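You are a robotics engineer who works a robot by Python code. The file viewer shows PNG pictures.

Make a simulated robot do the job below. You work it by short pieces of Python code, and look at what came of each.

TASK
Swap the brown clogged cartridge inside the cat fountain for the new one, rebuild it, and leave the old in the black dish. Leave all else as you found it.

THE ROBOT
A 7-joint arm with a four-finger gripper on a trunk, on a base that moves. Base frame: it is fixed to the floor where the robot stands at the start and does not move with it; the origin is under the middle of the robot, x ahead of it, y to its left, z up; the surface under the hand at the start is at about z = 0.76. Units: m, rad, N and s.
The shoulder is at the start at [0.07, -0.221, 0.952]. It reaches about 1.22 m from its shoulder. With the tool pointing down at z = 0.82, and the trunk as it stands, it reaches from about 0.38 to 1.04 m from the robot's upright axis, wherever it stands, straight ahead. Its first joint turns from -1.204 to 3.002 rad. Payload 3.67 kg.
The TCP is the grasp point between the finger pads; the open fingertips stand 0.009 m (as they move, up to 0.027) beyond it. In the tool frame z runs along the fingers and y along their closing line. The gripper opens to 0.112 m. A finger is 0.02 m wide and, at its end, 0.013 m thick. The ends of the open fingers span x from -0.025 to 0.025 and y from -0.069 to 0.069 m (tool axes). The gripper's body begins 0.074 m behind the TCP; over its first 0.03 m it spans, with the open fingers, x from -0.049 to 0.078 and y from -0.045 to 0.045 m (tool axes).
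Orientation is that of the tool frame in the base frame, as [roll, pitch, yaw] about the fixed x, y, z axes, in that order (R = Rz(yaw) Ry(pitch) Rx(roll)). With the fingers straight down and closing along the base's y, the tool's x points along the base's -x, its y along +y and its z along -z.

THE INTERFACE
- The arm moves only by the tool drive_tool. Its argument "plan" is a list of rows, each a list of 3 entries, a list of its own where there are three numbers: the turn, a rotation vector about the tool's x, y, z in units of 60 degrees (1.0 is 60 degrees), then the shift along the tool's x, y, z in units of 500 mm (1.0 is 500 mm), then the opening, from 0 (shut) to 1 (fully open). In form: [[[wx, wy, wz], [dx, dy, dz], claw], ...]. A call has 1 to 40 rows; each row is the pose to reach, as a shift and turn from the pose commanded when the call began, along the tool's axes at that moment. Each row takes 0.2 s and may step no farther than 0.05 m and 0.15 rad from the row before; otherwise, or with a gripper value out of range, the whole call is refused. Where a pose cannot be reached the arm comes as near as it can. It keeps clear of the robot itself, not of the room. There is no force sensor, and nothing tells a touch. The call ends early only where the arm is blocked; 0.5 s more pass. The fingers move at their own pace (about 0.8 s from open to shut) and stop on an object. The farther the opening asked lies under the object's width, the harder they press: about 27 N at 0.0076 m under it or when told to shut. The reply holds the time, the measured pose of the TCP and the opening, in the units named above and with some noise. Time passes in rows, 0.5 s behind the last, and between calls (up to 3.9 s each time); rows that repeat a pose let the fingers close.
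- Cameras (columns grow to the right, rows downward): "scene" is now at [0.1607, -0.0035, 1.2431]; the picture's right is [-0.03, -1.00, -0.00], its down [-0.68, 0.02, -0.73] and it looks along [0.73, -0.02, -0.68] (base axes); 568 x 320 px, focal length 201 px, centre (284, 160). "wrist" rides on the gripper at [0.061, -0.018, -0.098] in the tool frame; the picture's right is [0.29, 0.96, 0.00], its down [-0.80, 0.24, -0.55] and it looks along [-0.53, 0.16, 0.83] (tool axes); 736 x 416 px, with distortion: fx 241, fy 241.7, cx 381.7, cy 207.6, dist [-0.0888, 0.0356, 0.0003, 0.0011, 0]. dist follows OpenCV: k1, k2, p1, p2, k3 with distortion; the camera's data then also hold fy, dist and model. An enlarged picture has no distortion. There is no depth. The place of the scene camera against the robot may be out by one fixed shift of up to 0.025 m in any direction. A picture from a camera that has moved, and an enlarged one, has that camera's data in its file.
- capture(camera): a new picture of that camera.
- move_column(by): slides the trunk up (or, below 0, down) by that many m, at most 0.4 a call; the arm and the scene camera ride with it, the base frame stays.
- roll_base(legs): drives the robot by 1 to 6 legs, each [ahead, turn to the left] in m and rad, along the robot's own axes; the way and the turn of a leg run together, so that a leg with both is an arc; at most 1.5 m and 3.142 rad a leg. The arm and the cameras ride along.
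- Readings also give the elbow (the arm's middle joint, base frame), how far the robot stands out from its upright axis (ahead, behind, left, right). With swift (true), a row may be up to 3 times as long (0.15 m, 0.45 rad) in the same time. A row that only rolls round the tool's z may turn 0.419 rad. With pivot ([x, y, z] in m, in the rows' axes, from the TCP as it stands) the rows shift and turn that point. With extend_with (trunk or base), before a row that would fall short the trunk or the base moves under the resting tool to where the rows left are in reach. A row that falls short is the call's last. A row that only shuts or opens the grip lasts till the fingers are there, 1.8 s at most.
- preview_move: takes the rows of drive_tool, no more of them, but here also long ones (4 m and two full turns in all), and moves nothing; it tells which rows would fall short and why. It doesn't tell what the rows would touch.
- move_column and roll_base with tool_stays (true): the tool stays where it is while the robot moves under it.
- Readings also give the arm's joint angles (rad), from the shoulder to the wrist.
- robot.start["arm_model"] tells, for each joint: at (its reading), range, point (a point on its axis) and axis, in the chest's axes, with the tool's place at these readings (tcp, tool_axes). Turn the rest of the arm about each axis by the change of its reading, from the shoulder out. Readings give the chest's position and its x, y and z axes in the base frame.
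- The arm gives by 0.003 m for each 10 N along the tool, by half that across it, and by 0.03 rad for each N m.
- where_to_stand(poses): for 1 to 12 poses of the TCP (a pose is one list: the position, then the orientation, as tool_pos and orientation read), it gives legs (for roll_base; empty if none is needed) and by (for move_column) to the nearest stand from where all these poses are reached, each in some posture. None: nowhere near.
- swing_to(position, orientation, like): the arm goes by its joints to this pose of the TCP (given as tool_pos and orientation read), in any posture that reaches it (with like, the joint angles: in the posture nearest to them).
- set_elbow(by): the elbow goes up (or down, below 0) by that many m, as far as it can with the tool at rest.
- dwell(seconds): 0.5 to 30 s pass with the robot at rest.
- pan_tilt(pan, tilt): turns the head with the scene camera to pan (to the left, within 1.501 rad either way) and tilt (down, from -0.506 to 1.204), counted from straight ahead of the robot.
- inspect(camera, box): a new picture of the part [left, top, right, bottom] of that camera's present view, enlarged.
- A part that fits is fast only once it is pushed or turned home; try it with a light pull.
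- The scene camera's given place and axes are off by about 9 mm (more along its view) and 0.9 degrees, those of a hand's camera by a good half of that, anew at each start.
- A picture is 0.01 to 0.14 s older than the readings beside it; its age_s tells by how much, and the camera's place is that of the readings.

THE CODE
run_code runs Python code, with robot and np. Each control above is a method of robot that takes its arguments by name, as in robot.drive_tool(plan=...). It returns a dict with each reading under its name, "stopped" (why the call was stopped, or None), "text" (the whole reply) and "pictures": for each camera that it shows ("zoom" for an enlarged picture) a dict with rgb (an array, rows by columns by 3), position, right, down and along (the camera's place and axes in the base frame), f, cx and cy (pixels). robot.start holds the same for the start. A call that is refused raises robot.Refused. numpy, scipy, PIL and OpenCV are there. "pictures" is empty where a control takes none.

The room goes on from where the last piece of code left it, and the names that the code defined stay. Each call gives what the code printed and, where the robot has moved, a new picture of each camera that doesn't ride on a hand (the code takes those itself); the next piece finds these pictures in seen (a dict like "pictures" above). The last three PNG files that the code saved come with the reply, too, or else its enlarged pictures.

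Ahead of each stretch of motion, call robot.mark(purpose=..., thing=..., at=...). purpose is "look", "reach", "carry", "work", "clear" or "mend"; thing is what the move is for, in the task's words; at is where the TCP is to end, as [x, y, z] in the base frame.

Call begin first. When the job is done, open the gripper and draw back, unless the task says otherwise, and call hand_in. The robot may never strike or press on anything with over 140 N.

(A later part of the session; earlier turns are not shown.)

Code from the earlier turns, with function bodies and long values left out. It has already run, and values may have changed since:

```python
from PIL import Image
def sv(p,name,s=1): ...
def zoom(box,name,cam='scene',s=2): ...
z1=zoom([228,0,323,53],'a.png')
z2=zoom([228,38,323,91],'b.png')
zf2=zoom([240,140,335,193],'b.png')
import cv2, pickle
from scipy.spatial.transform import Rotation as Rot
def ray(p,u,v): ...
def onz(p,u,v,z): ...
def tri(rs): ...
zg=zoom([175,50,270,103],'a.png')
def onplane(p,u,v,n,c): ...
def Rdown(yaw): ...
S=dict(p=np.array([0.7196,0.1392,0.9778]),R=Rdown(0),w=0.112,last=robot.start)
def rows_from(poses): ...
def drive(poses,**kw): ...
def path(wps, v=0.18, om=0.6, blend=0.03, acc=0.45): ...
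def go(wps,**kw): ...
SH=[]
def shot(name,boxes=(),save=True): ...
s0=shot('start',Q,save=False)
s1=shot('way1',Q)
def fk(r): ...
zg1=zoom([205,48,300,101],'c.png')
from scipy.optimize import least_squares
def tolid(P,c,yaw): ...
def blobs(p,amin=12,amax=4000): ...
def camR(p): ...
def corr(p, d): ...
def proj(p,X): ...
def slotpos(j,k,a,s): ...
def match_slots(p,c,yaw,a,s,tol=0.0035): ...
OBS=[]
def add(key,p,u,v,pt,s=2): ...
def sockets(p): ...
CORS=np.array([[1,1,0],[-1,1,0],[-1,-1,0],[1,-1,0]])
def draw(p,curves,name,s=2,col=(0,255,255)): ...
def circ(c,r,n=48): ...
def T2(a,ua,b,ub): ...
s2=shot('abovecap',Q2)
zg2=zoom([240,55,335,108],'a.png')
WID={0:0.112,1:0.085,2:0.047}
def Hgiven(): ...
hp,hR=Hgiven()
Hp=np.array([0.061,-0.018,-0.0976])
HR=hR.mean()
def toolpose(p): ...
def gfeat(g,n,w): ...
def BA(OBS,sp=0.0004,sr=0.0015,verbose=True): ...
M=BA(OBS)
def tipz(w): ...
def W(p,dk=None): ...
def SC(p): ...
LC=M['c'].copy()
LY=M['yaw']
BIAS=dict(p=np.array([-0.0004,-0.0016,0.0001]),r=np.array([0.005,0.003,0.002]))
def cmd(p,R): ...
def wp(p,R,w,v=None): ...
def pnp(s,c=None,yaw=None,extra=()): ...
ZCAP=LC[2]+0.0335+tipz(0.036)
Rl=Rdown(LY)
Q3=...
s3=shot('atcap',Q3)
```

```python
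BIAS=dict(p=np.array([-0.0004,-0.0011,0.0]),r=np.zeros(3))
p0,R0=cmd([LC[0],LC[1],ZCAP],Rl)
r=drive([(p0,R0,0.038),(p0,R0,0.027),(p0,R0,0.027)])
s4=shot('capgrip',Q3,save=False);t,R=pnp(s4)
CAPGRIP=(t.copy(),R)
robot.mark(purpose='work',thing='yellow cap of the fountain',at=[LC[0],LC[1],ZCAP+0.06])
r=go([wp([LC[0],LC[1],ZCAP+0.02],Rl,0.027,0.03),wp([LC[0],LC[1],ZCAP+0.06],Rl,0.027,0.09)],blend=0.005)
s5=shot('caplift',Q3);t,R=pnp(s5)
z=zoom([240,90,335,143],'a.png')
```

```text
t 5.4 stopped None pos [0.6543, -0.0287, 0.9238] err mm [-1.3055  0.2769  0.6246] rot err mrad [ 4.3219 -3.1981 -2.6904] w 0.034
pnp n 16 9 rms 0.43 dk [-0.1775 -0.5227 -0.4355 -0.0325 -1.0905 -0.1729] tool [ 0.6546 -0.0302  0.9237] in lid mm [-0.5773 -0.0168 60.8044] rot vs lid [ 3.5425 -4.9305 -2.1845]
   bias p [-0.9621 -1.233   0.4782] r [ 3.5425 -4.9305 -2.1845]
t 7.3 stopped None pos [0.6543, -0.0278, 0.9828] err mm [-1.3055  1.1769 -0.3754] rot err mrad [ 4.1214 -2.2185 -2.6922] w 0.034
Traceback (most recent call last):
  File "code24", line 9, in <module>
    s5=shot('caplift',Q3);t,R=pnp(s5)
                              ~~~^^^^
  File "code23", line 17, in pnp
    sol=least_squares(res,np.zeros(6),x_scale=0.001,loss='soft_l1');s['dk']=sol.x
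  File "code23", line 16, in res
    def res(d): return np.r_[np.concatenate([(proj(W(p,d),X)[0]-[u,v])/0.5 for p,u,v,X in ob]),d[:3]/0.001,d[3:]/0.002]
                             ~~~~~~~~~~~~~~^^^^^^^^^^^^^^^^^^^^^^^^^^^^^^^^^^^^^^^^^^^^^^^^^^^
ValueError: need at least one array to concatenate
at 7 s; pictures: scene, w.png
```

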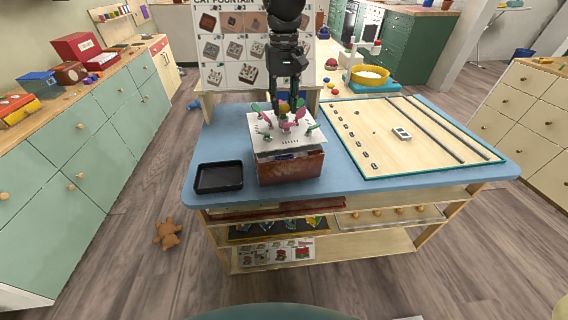

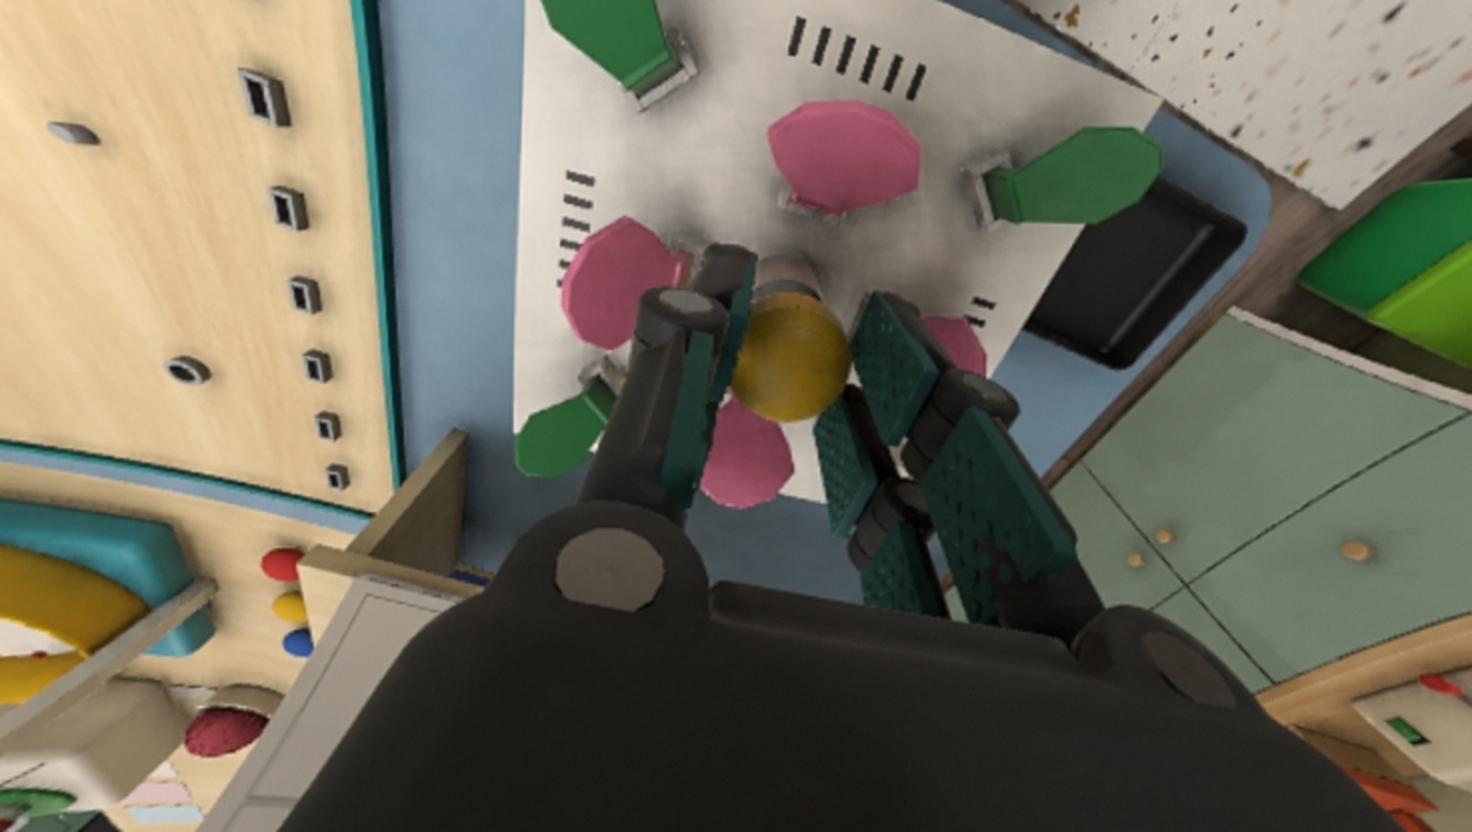

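```python
za=zoom([240,90,335,143],'a.png')
zb=zoom([240,130,335,183],'b.png')
sv(s5['z'][5],'c.png',2)
```

```text
at 7 s; pictures: a.png, b.png, c.png
```

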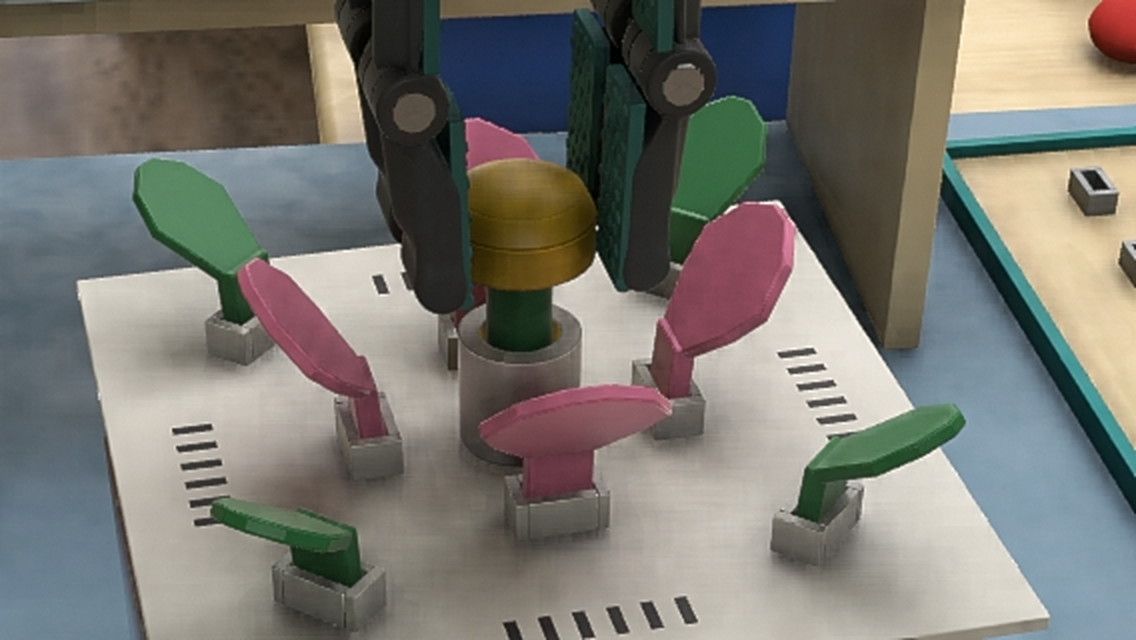

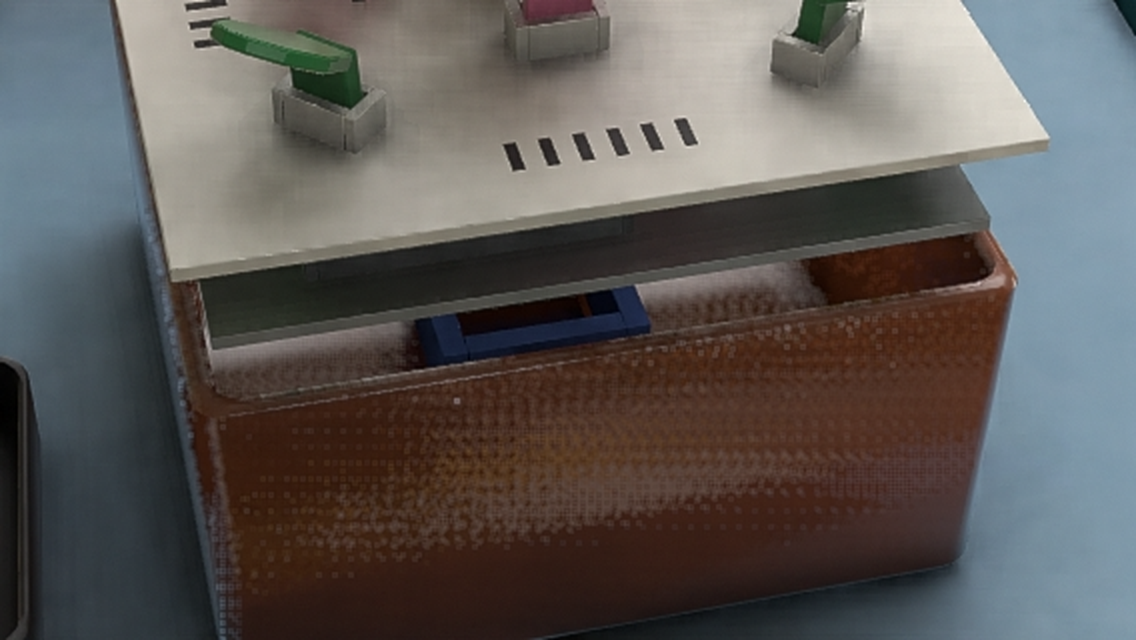

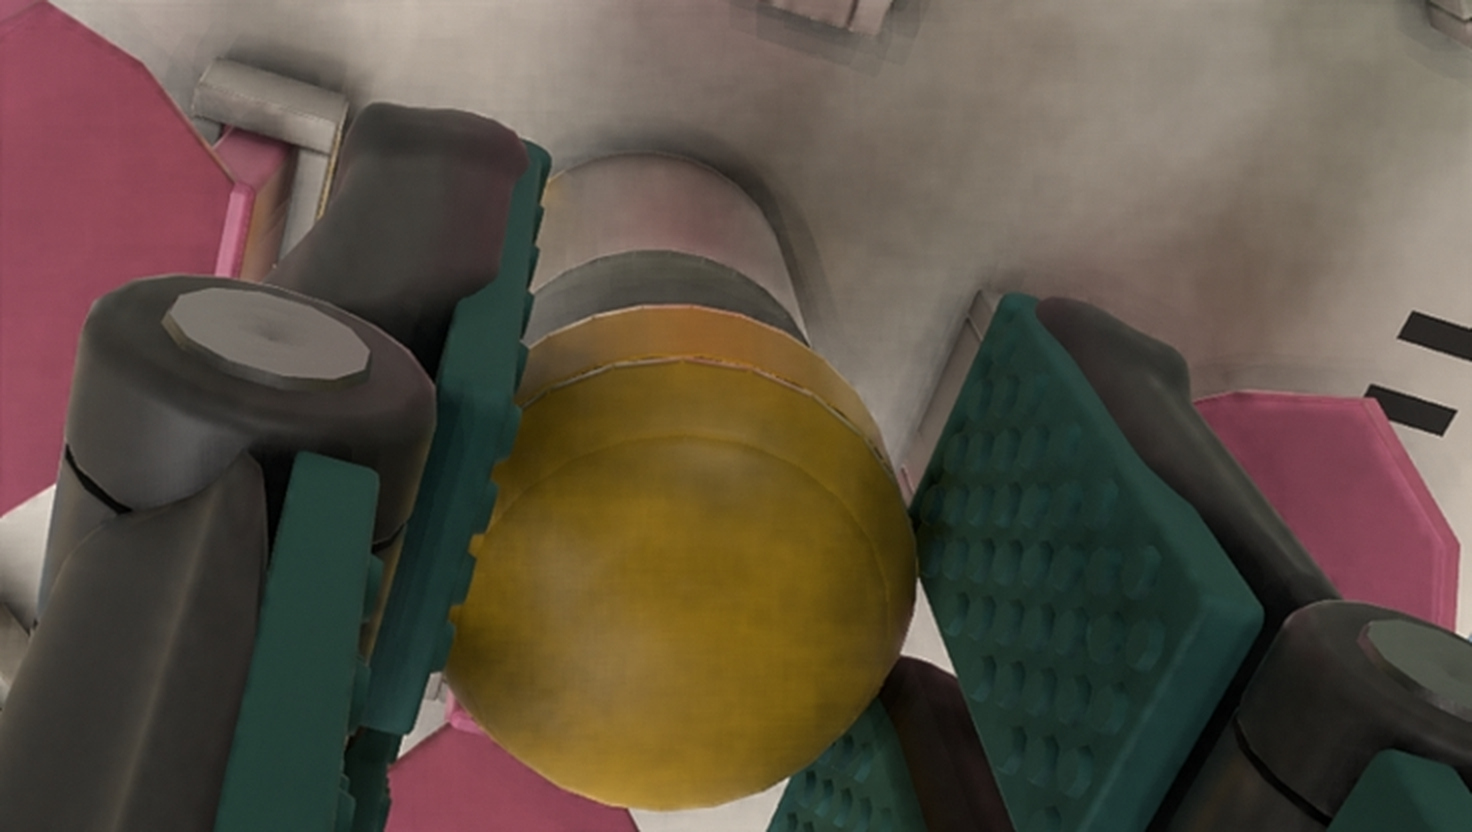

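```python
zbc=SC(zb);zac=SC(za)
Rz=Rot.from_euler('z',LY);ex=Rz.apply([1,0,0]);ey=Rz.apply([0,1,0])
def lidplane(p,u,v,xl): return tolid(onplane(p,u/2-.25,v/2-.25,ex,ex@LC+xl),LC,LY)*1000
for xl in (-0.025,-0.03,-0.035):
    print(xl,'frame near top corners',lidplane(zbc,439,346,xl),lidplane(zbc,650,319,xl))
print('lid corners',lidplane(zbc,171,270,-0.1),lidplane(zbc,1048,140,-0.1))
print('tray corners',lidplane(zbc,210,339,-0.093),lidplane(zbc,988,217,-0.093))
print('basin rim',lidplane(zbc,230,415,-0.1),lidplane(zbc,1000,285,-0.1))
zc1=zoom([265,145,305,168],'a.png')
zc2=zoom([262,30,322,64],'b.png')
sv(z1,'c.png',2)
print(tolid(LC,LC,LY))
```

```text
-0.025 frame near top corners [-25.      29.1735 -63.9371] [-25.     -29.9433 -66.1759]
-0.03 frame near top corners [-30.      30.1499 -59.2618] [-30.     -28.3355 -61.4768]
-0.035 frame near top corners [-35.      31.1263 -54.5866] [-35.     -26.7278 -56.7776]
lid corners [-100.      101.3702   40.0817] [-100.      -98.0647   40.1661]
tray corners [-93.      94.3548  12.5601] [-93.     -90.2455  13.3936]
basin rim [-100.       92.2563   -4.8909] [-100.      -92.8652   -2.47  ]
[0. 0. 0.]
at 7 s; pictures: a.png, b.png, c.png
```

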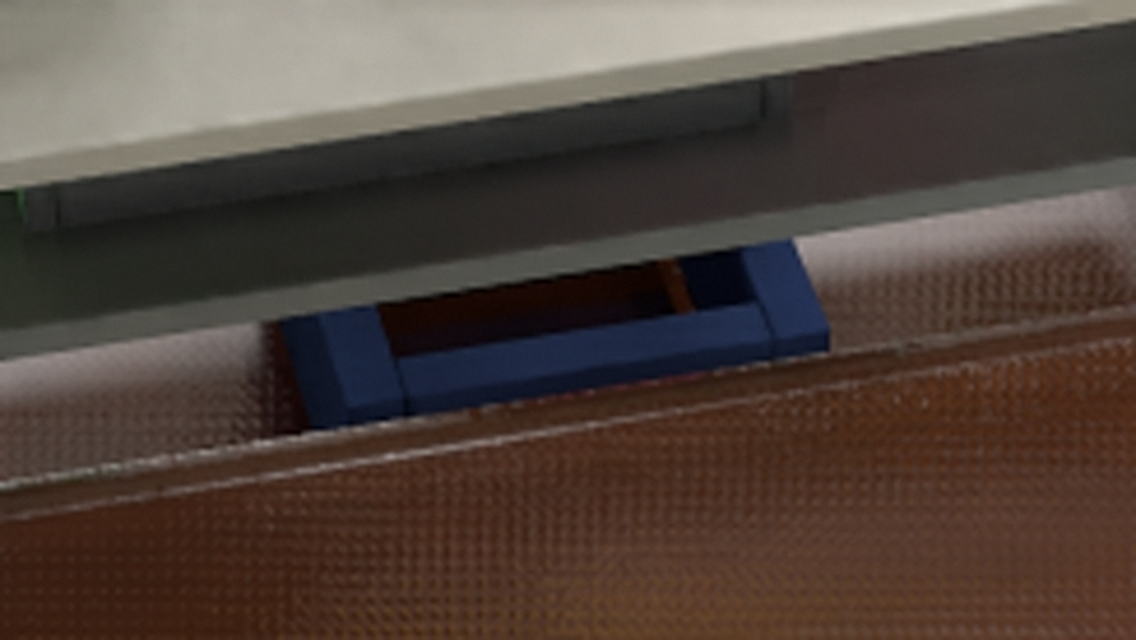

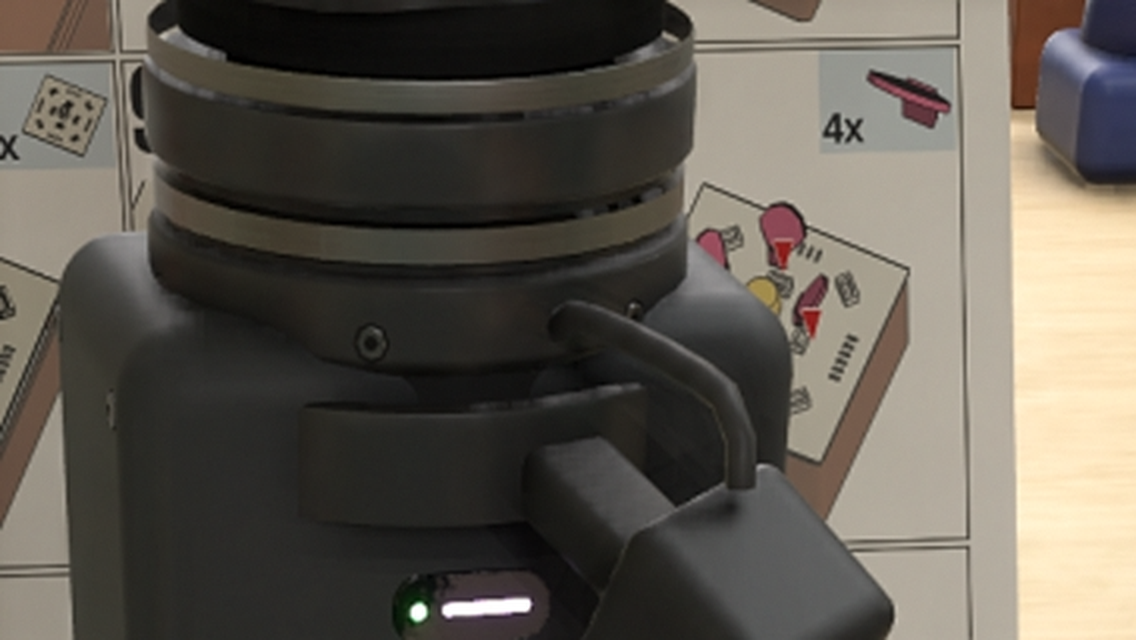

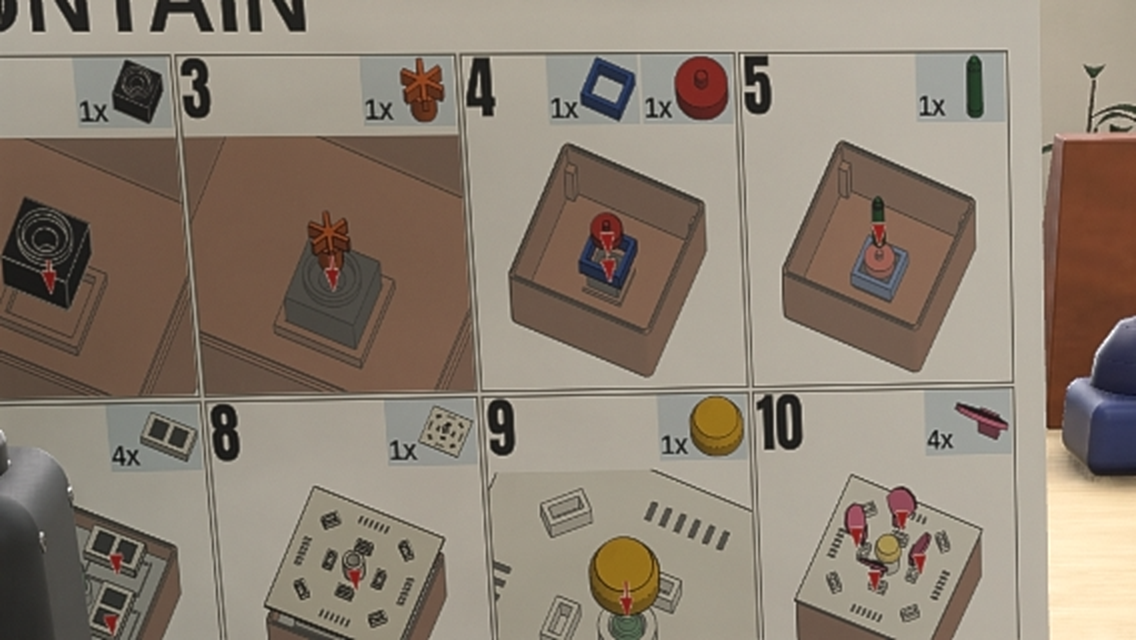

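```python
t5,R5=toolpose(s5['full']);t4,R4=toolpose(s4['full'])
print('now',tolid(t5,LC,LY)*1000,(R5*Rl.inv()).as_rotvec()*1000,' at grip raw',tolid(t4,LC,LY)*1000,(R4*Rl.inv()).as_rotvec()*1000)
zz=SC(zc1)
for nm,(u,v) in dict(outL=(349,405),outR=(828,324),inL=(396,359),inR=(757,304),seamL=(406,398),seamR=(771,333)).items():
    print(nm,tolid(onz(zz,u/2-.25,v/2-.25,LC[2]-0.06),LC,LY)*1000)
for nm,(u,v) in dict(ridge1=(667,262),ridge2=(686,310)).items():
    print(nm,tolid(onz(zz,u/2-.25,v/2-.25,LC[2]-0.093),LC,LY)*1000)
def fitlid(s,c0,yaw0,scene=(),dk=None):
    ob=[]
    for p in [W(q,dk) for q in s['z']]+[SC(q) for q in scene]:
        for u,v,pt in match_slots(p,c0,yaw0,M['a'],M['s']): ob.append((p,u,v,slotpos(pt[1],pt[2],M['a'],M['s'])))
    def res(x):
        R=Rot.from_rotvec(x[3:])*Rot.from_euler('z',yaw0)
        return np.concatenate([(proj(p,x[:3]+R.apply(X))[0]-[u,v])/0.5 for p,u,v,X in ob])
    sol=least_squares(res,np.r_[c0,0,0,0],x_scale=0.001,loss='soft_l1')
    print('lid fit n',len(ob),'rms',np.sqrt(np.mean(sol.fun**2)).round(2),'c',sol.x[:3],'vs home mm',tolid(sol.x[:3],LC,LY)*1000,'rot',(sol.x[3:]+[0,0,yaw0-LY])*1000)
    return sol.x[:3],Rot.from_rotvec(sol.x[3:])*Rot.from_euler('z',yaw0)
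c0=LC+Rz.apply([0,0.0016,0.04])
fitlid(s5,c0,LY);fitlid(dict(z=[]),c0,LY,scene=[za,zb]);fitlid(s5,c0,LY,scene=[za,zb])
a=s4['z'][5]['rgb'].astype(float);b=s5['z'][5]['rgb'].astype(float)
Image.fromarray(np.dstack([a[...,0],b[...,0],b[...,0]]).astype(np.uint8)).resize((1472,832),Image.LANCZOS).save('a.png')
sv(s4['z'][5],'b.png',2)
```

```text
now [ -0.2114   3.0445 120.5181] [ 1.903  -1.9599  0.5675]  at grip raw [-0.0187  0.4676 60.733 ] [ 4.41   -4.4269 -1.7219]
outL [-33.6645  29.4984 -60.    ]
outR [-32.7297 -27.5523 -60.    ]
inL [-27.2645  22.5922 -60.    ]
inR [-27.4977 -20.4299 -60.    ]
seamL [-33.9892  22.9047 -60.    ]
seamR [-32.736  -20.6924 -60.    ]
ridge1 [ 18.1978 -22.152  -93.    ]
ridge2 [  8.8492 -22.1968 -93.    ]
lid fit n 18 rms 0.29 c [ 0.6551 -0.0273  0.9034] vs home mm [ 0.4813  2.7391 40.5934] rot [-4.2716  5.5426  2.4939]
lid fit n 19 rms 0.09 c [ 0.655  -0.0286  0.9033] vs home mm [ 0.0961  1.4973 40.4752] rot [-2.4873  1.2206 -0.4955]
lid fit n 37 rms 2.57 c [ 0.6551 -0.0273  0.9034] vs home mm [ 0.4503  2.7013 40.5664] rot [-2.459   1.309   2.1876]
at 7 s; pictures: a.png, b.png
```

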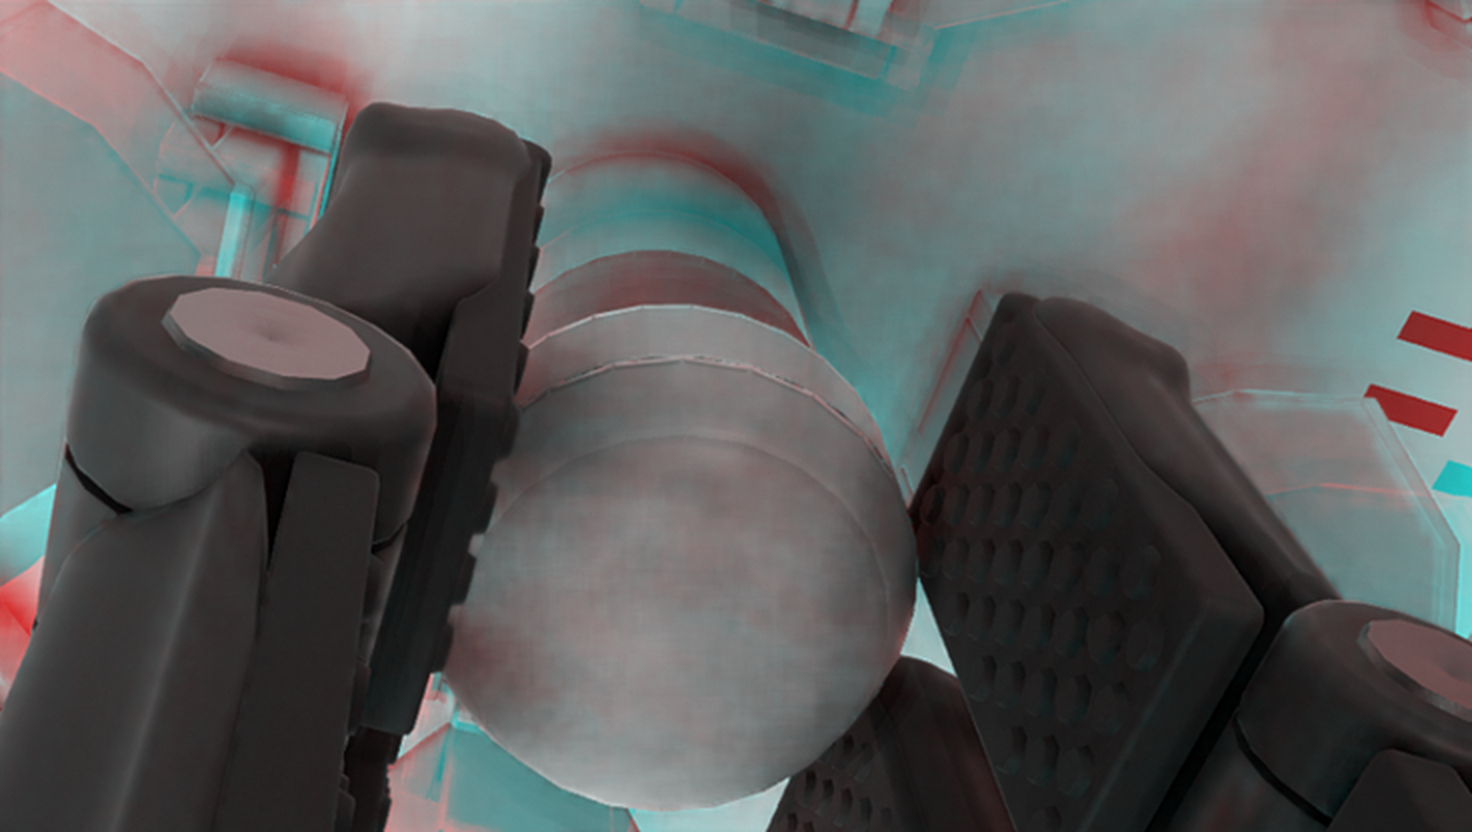

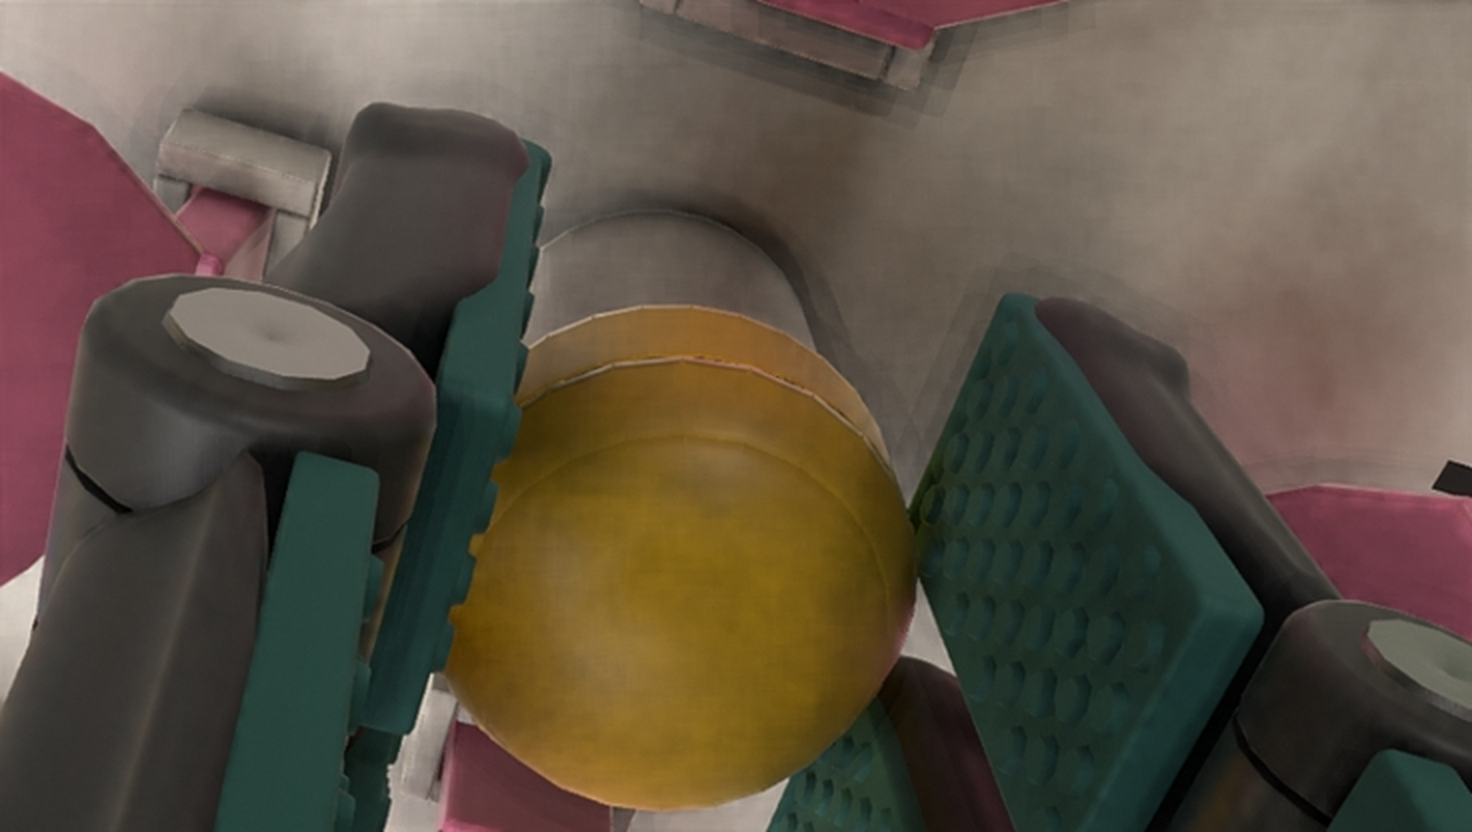

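```python
B1=[240,104,335,157];B2=[240,140,335,193]
def regshift(p,ref,mask):
    a=cv2.GaussianBlur(ref['rgb'].astype(np.float32).mean(2),(0,0),1.0);b=cv2.GaussianBlur(p['rgb'].astype(np.float32).mean(2),(0,0),1.0)
    def res(d):
        bb=cv2.warpAffine(b,np.float32([[1,0,d[0]],[0,1,d[1]]]),(a.shape[1],a.shape[0]),flags=cv2.INTER_CUBIC|cv2.WARP_INVERSE_MAP,borderMode=cv2.BORDER_REPLICATE)
        e=bb-a;e=e-cv2.GaussianBlur(e,(0,0),5);return e[mask]
    def jac(d): return np.c_[(res(d+[.25,0])-res(d-[.25,0]))*2,(res(d+[0,.25])-res(d-[0,.25]))*2]
    return least_squares(res,np.zeros(2),jac=jac,loss='soft_l1',f_scale=3).x
MK=np.zeros((320,568),bool);MK[190:312,95:140]=1;MK[150:235,465:520]=1;MK[205:300,130:490]=1
def scene_now(boxes):
    b=robot.inspect(camera='scene',box=B2)['pictures']['zoom'];d=regshift(b,zf2,MK)
    out=[]
    for bx in boxes:
        p=b if bx==B2 else robot.inspect(camera='scene',box=bx)['pictures']['zoom']
        q=dict(p);k=p['f']/b['f']
        for n in('position','right','down','along'): q[n]=zf2[n]
        q['cx']=p['cx']+d[0]*k;q['cy']=p['cy']+d[1]*k;out.append(q)
    print('scene shift px',d);return out
sc=scene_now([[240,90,335,143],B2]);fitlid(dict(z=[]),c0,LY,scene=sc)
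robot.mark(purpose='mend',thing='pump and lid of the fountain, set back by the yellow cap',at=[LC[0],LC[1],ZCAP])
r=go([wp([LC[0],LC[1],ZCAP+0.043],Rl,0.027,0.04)])
s6=shot('down1',Q3,save=False);t6,R6=toolpose(s6['full']);print('now',tolid(t6,LC,LY)*1000,(R6*Rl.inv()).as_rotvec()*1000)
c1=LC+Rz.apply([0,0.0005,0.0235])
sc=scene_now([[240,96,335,149],B2]);fitlid(dict(z=[]),c1,LY,scene=sc);fitlid(s6,c1,LY)
sv(sc[0],'a.png',2);sv(sc[1],'b.png',2)
```

```text
scene shift px [-0.0249  0.5472]
lid fit n 17 rms 0.09 c [ 0.6549 -0.0285  0.9033] vs home mm [-0.0182  1.6099 40.4153] rot [-2.6349  0.4371 -0.5449]
t 8.2 stopped None pos [0.6553, -0.0289, 0.9659] err mm [-0.3055  0.0769 -0.2754] rot err mrad [ 4.1236 -2.2143 -0.6922] w 0.034
now [  0.2124   1.8451 103.2327] [ 4.3805 -4.4357  0.028 ]
scene shift px [-0.0895  0.5268]
lid fit n 22 rms 0.11 c [ 0.6554 -0.0294  0.8866] vs home mm [ 0.3384  0.6213 23.7232] rot [-3.8178  1.1485 -0.2084]
lid fit n 18 rms 0.3 c [ 0.656  -0.0282  0.8862] vs home mm [ 1.1147  1.6761 23.305 ] rot [-2.2478  3.0797  1.9712]
at 8 s; pictures: scene, a.png, b.png
```

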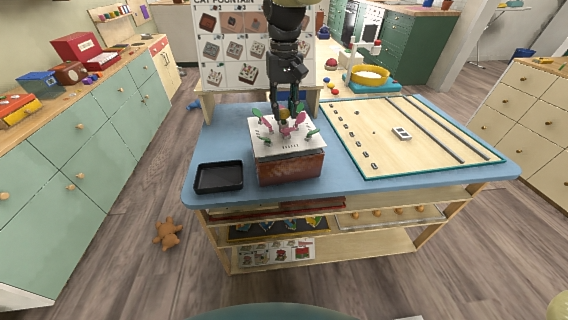

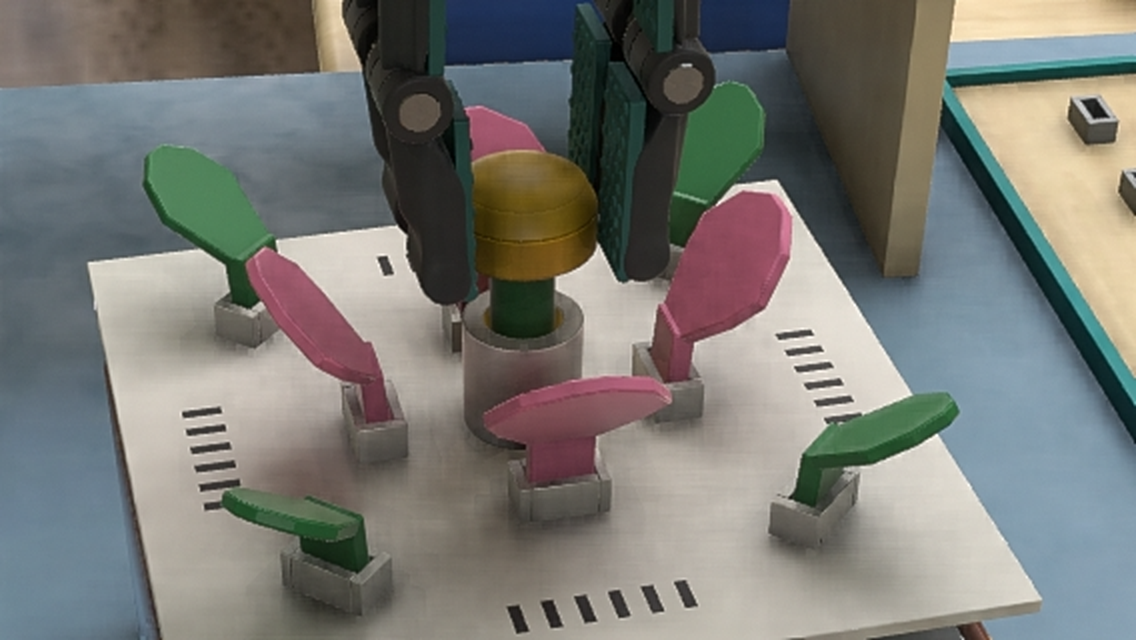

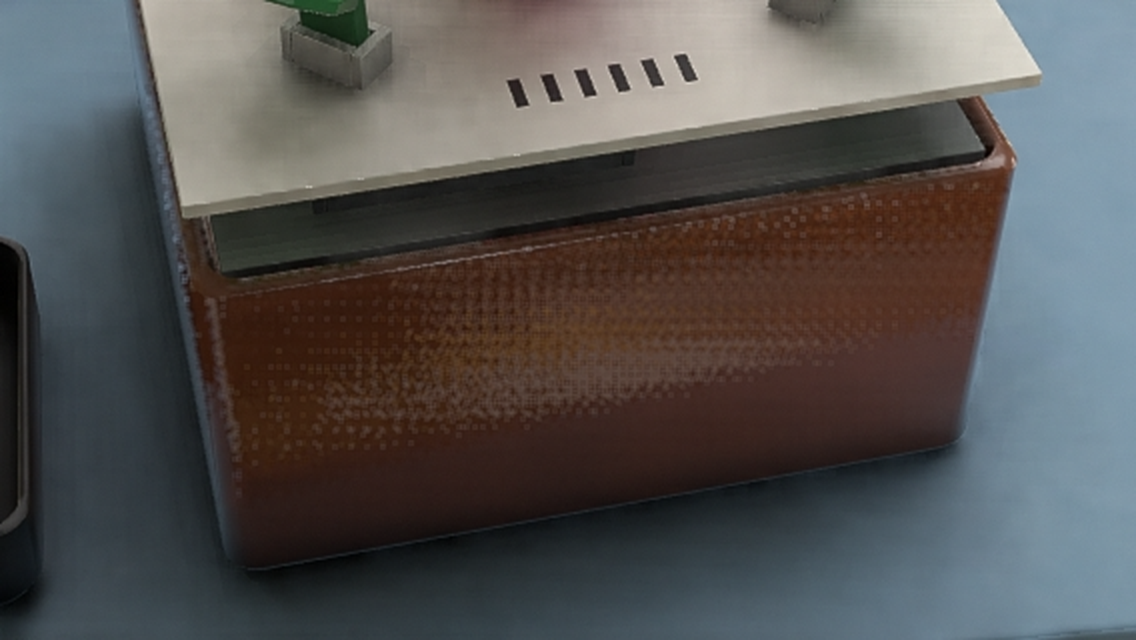

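```python
def zerr(): 
    p=robot.capture(camera='wrist')['pictures']['wrist'];t,R=toolpose(p)
    e=((t[2]+S['last']['tool_pos'][2])/2-S['p'][2])*1000
    print('   cam tool in lid',tolid(t,LC,LY)*1000,(R*Rl.inv()).as_rotvec()*1000,'z lag mm',round(e,2));return e
r=go([wp([LC[0],LC[1],ZCAP+0.033],Rl,0.027,0.025)])
if zerr()<1.5:
    r=go([wp([LC[0],LC[1],ZCAP+0.010],Rl,0.027,0.04),wp([LC[0],LC[1],ZCAP+0.001],Rl,0.027,0.015)],blend=0.002)
    zerr()
s7=shot('down2',Q3,save=False)
sc=scene_now([B1,B2]);fitlid(dict(z=[]),LC,LY,scene=sc)
pnp(s7)
sv(sc[0],'a.png',2);sv(sc[1],'b.png',2)
```

```text
t 9.2 stopped None pos [0.6559, -0.0292, 0.9556] err mm [ 0.2945 -0.2231 -0.5754] rot err mrad [ 4.1236 -2.2143 -0.6922] w 0.034
   cam tool in lid [ 0.6713  0.8968 92.325 ] [ 2.3708 -3.6061 -0.6911] z lag mm -0.79
t 10.8 stopped None pos [0.6539, -0.0283, 0.9245] err mm [-1.7055  0.6769  0.3246] rot err mrad [ 4.1214 -2.2185 -2.6922] w 0.034
   cam tool in lid [ 0.7494  1.3548 62.652 ] [ 4.1722 -4.8902 -2.6569] z lag mm 0.83
scene shift px [-0.1364  0.5863]
lid fit n 21 rms 0.1 c [ 0.6555 -0.0298  0.8627] vs home mm [ 0.3807  0.2258 -0.1543] rot [0.0391 0.1212 0.2857]
pnp n 18 10 rms 0.4 dk [ 0.0109 -1.4749 -0.0108  0.4435 -1.0167 -0.3596] tool [ 0.6546 -0.0293  0.9247] in lid mm [-0.4399  0.8898 61.8087] rot vs lid [ 3.0417 -4.9942 -2.9235]
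   bias p [-1.0104 -0.3173  0.4826] r [ 3.0417 -4.9942 -2.9235]
at 11 s; pictures: scene, a.png, b.png
```

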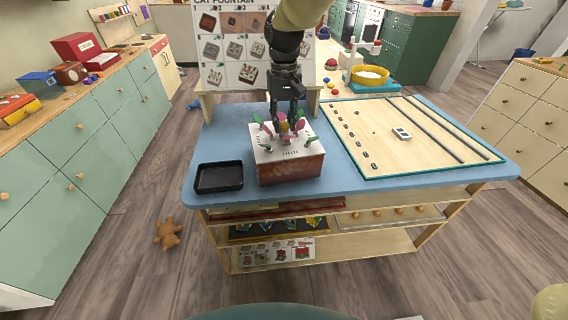

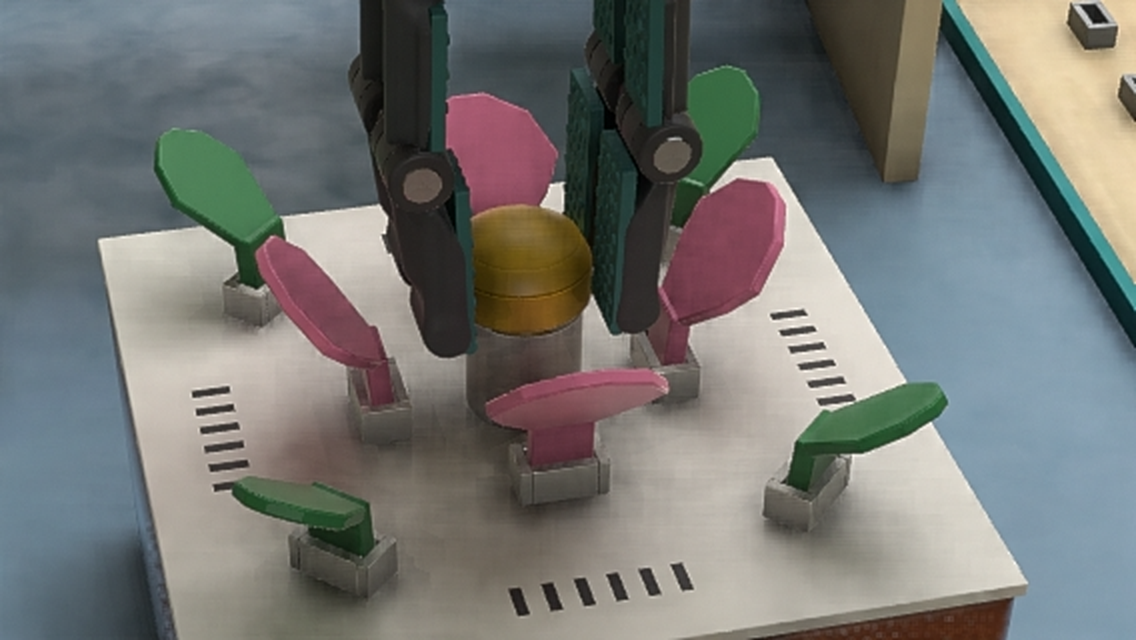

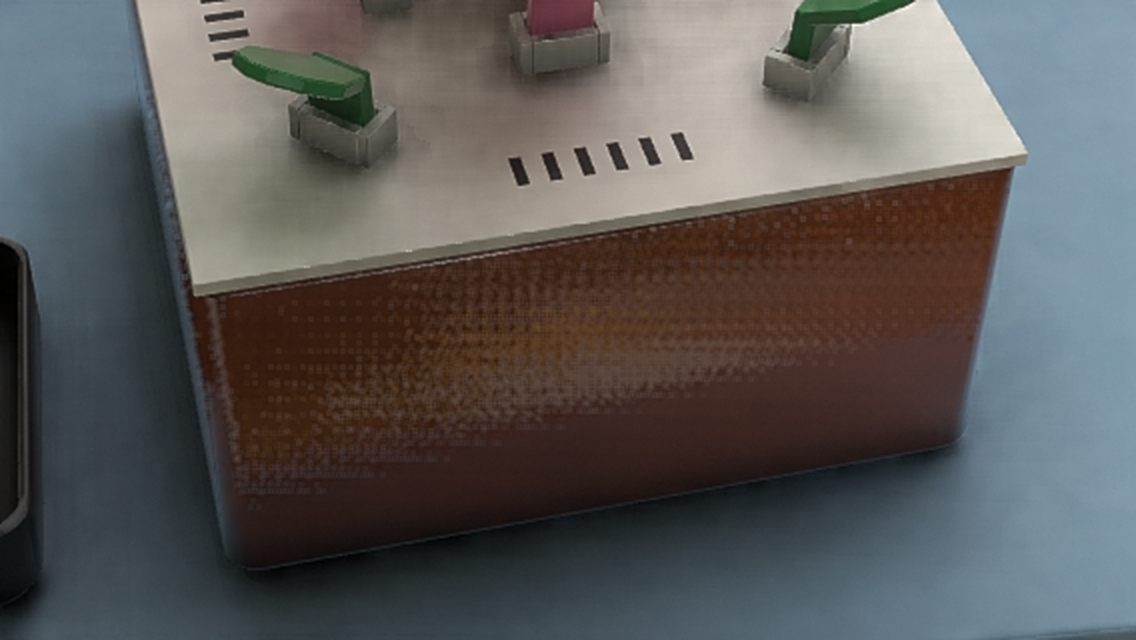

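```python
LC2,Rl2=fitlid(dict(z=[]),LC,LY,scene=sc)
def meas(name):
    s=shot(name,Q3,save=False);t,R=pnp(s);print('  =>',name,'cmd z',round((S['p'][2]-LC[2])*1000,2),'true z',round((t[2]-LC[2])*1000,2));return s
robot.mark(purpose='mend',thing='pump of the fountain, pressed home by the yellow cap',at=[LC[0],LC[1],ZCAP])
r=go([wp([LC[0],LC[1]-0.0005,ZCAP-0.005],Rl,0.027,0.012)]);s8=meas('press')
sc=scene_now([B1]);sv(sc[0],'a.png',2)
r=go([wp([LC[0],LC[1]-0.0008,ZCAP+0.002],Rl,0.027,0.012)]);s9=meas('pull2')
sc=scene_now([B1]);sv(sc[0],'b.png',2)
```

```text
lid fit n 21 rms 0.1 c [ 0.6555 -0.0298  0.8627] vs home mm [ 0.3807  0.2258 -0.1543] rot [0.0391 0.1212 0.2857]
t 11.6 stopped None pos [0.6552, -0.0289, 0.9225] err mm [-0.4055  0.5769  4.3246] rot err mrad [ 3.9376 -6.3417 -4.6885] w 0.034
pnp n 17 10 rms 0.42 dk [-0.37   -1.5331 -0.7489 -0.0772 -0.2839  1.5293] tool [ 0.6548 -0.0304  0.9236] in lid mm [-0.4098 -0.2024 60.7162] rot vs lid [ 3.7779 -6.8949 -2.5524]
   bias p [-0.7605 -0.881   5.3901] r [ 3.7779 -6.8949 -2.5524]
  => press cmd z 55.33 true z 60.72
scene shift px [-0.1614  0.7072]
t 12.8 stopped None pos [0.6548, -0.0291, 0.9245] err mm [-0.8055  0.6769 -0.6754] rot err mrad [ 2.368  -3.5957  0.3056] w 0.034
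pnp n 16 9 rms 0.4 dk [-1.774  -1.552   0.4472 -0.0133 -2.917   1.5769] tool [ 0.6541 -0.0307  0.925 ] in lid mm [-1.1875 -0.3862 62.1414] rot vs lid [ 2.6447 -6.2042 -2.5502]
   bias p [-1.4851 -0.918  -0.1847] r [ 2.6447 -6.2042 -2.5502]
  => pull2 cmd z 62.33 true z 62.14
scene shift px [-0.0699  0.6144]
at 13 s; pictures: scene, a.png, b.png
```

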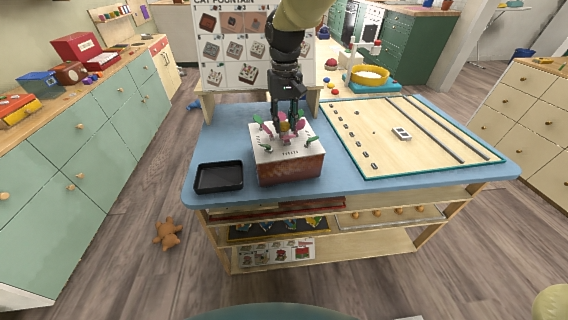

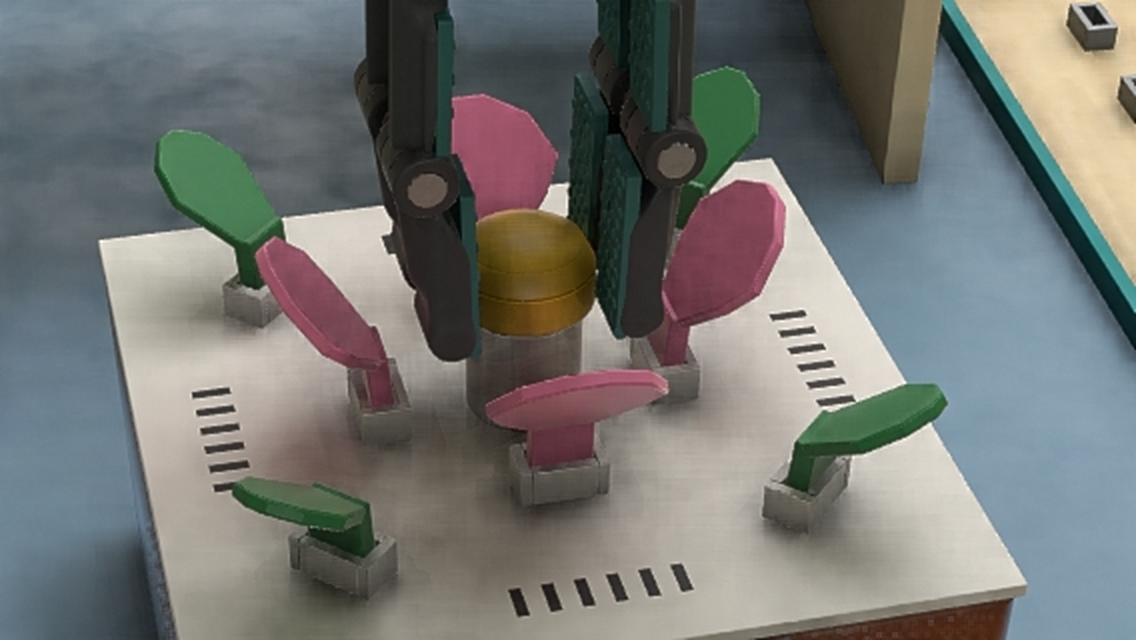

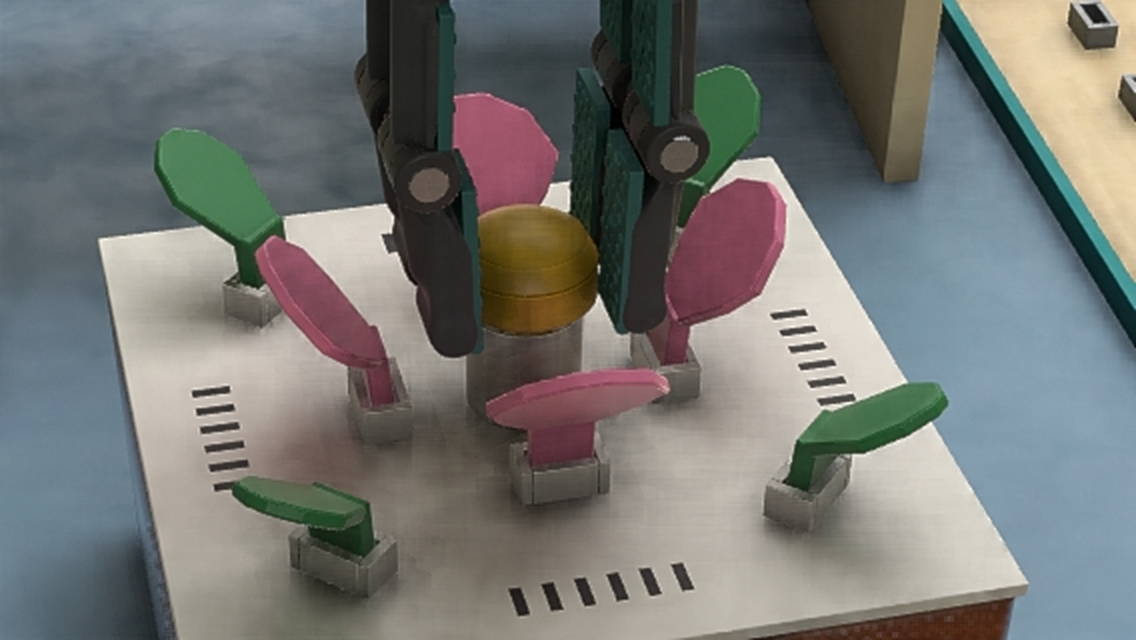

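```python
r=go([wp([LC[0]+0.0005,LC[1]-0.0008,ZCAP+0.005],Rl,0.027,0.01)]);s10=meas('pull5')
sc=scene_now([B1,[270,112,300,129]]);sv(sc[0],'a.png',2);sv(sc[1],'b.png',1.5)
im=Image.fromarray(z2['rgb']).crop((245,0,385,135)).resize((980,945),Image.LANCZOS);im.save('c.png')
```

```text
t 13.6 stopped None pos [0.6553, -0.0299, 0.9289] err mm [-0.8055 -0.1231  0.7246] rot err mrad [ 3.545  -4.3766 -1.6911] w 0.034
pnp n 16 9 rms 0.37 dk [-0.2458 -1.6342  0.497  -0.0948 -0.8888  0.7138] tool [ 0.6551 -0.0311  0.9284] in lid mm [-0.3426 -0.9941 65.5796] rot vs lid [ 5.2232 -5.2841 -2.6434]
   bias p [-1.0349 -1.3428  0.2535] r [ 5.2232 -5.2841 -2.6434]
  => pull5 cmd z 65.33 true z 65.58
scene shift px [-0.0615  0.5859]
at 14 s; pictures: scene, a.png, b.png, c.png
```

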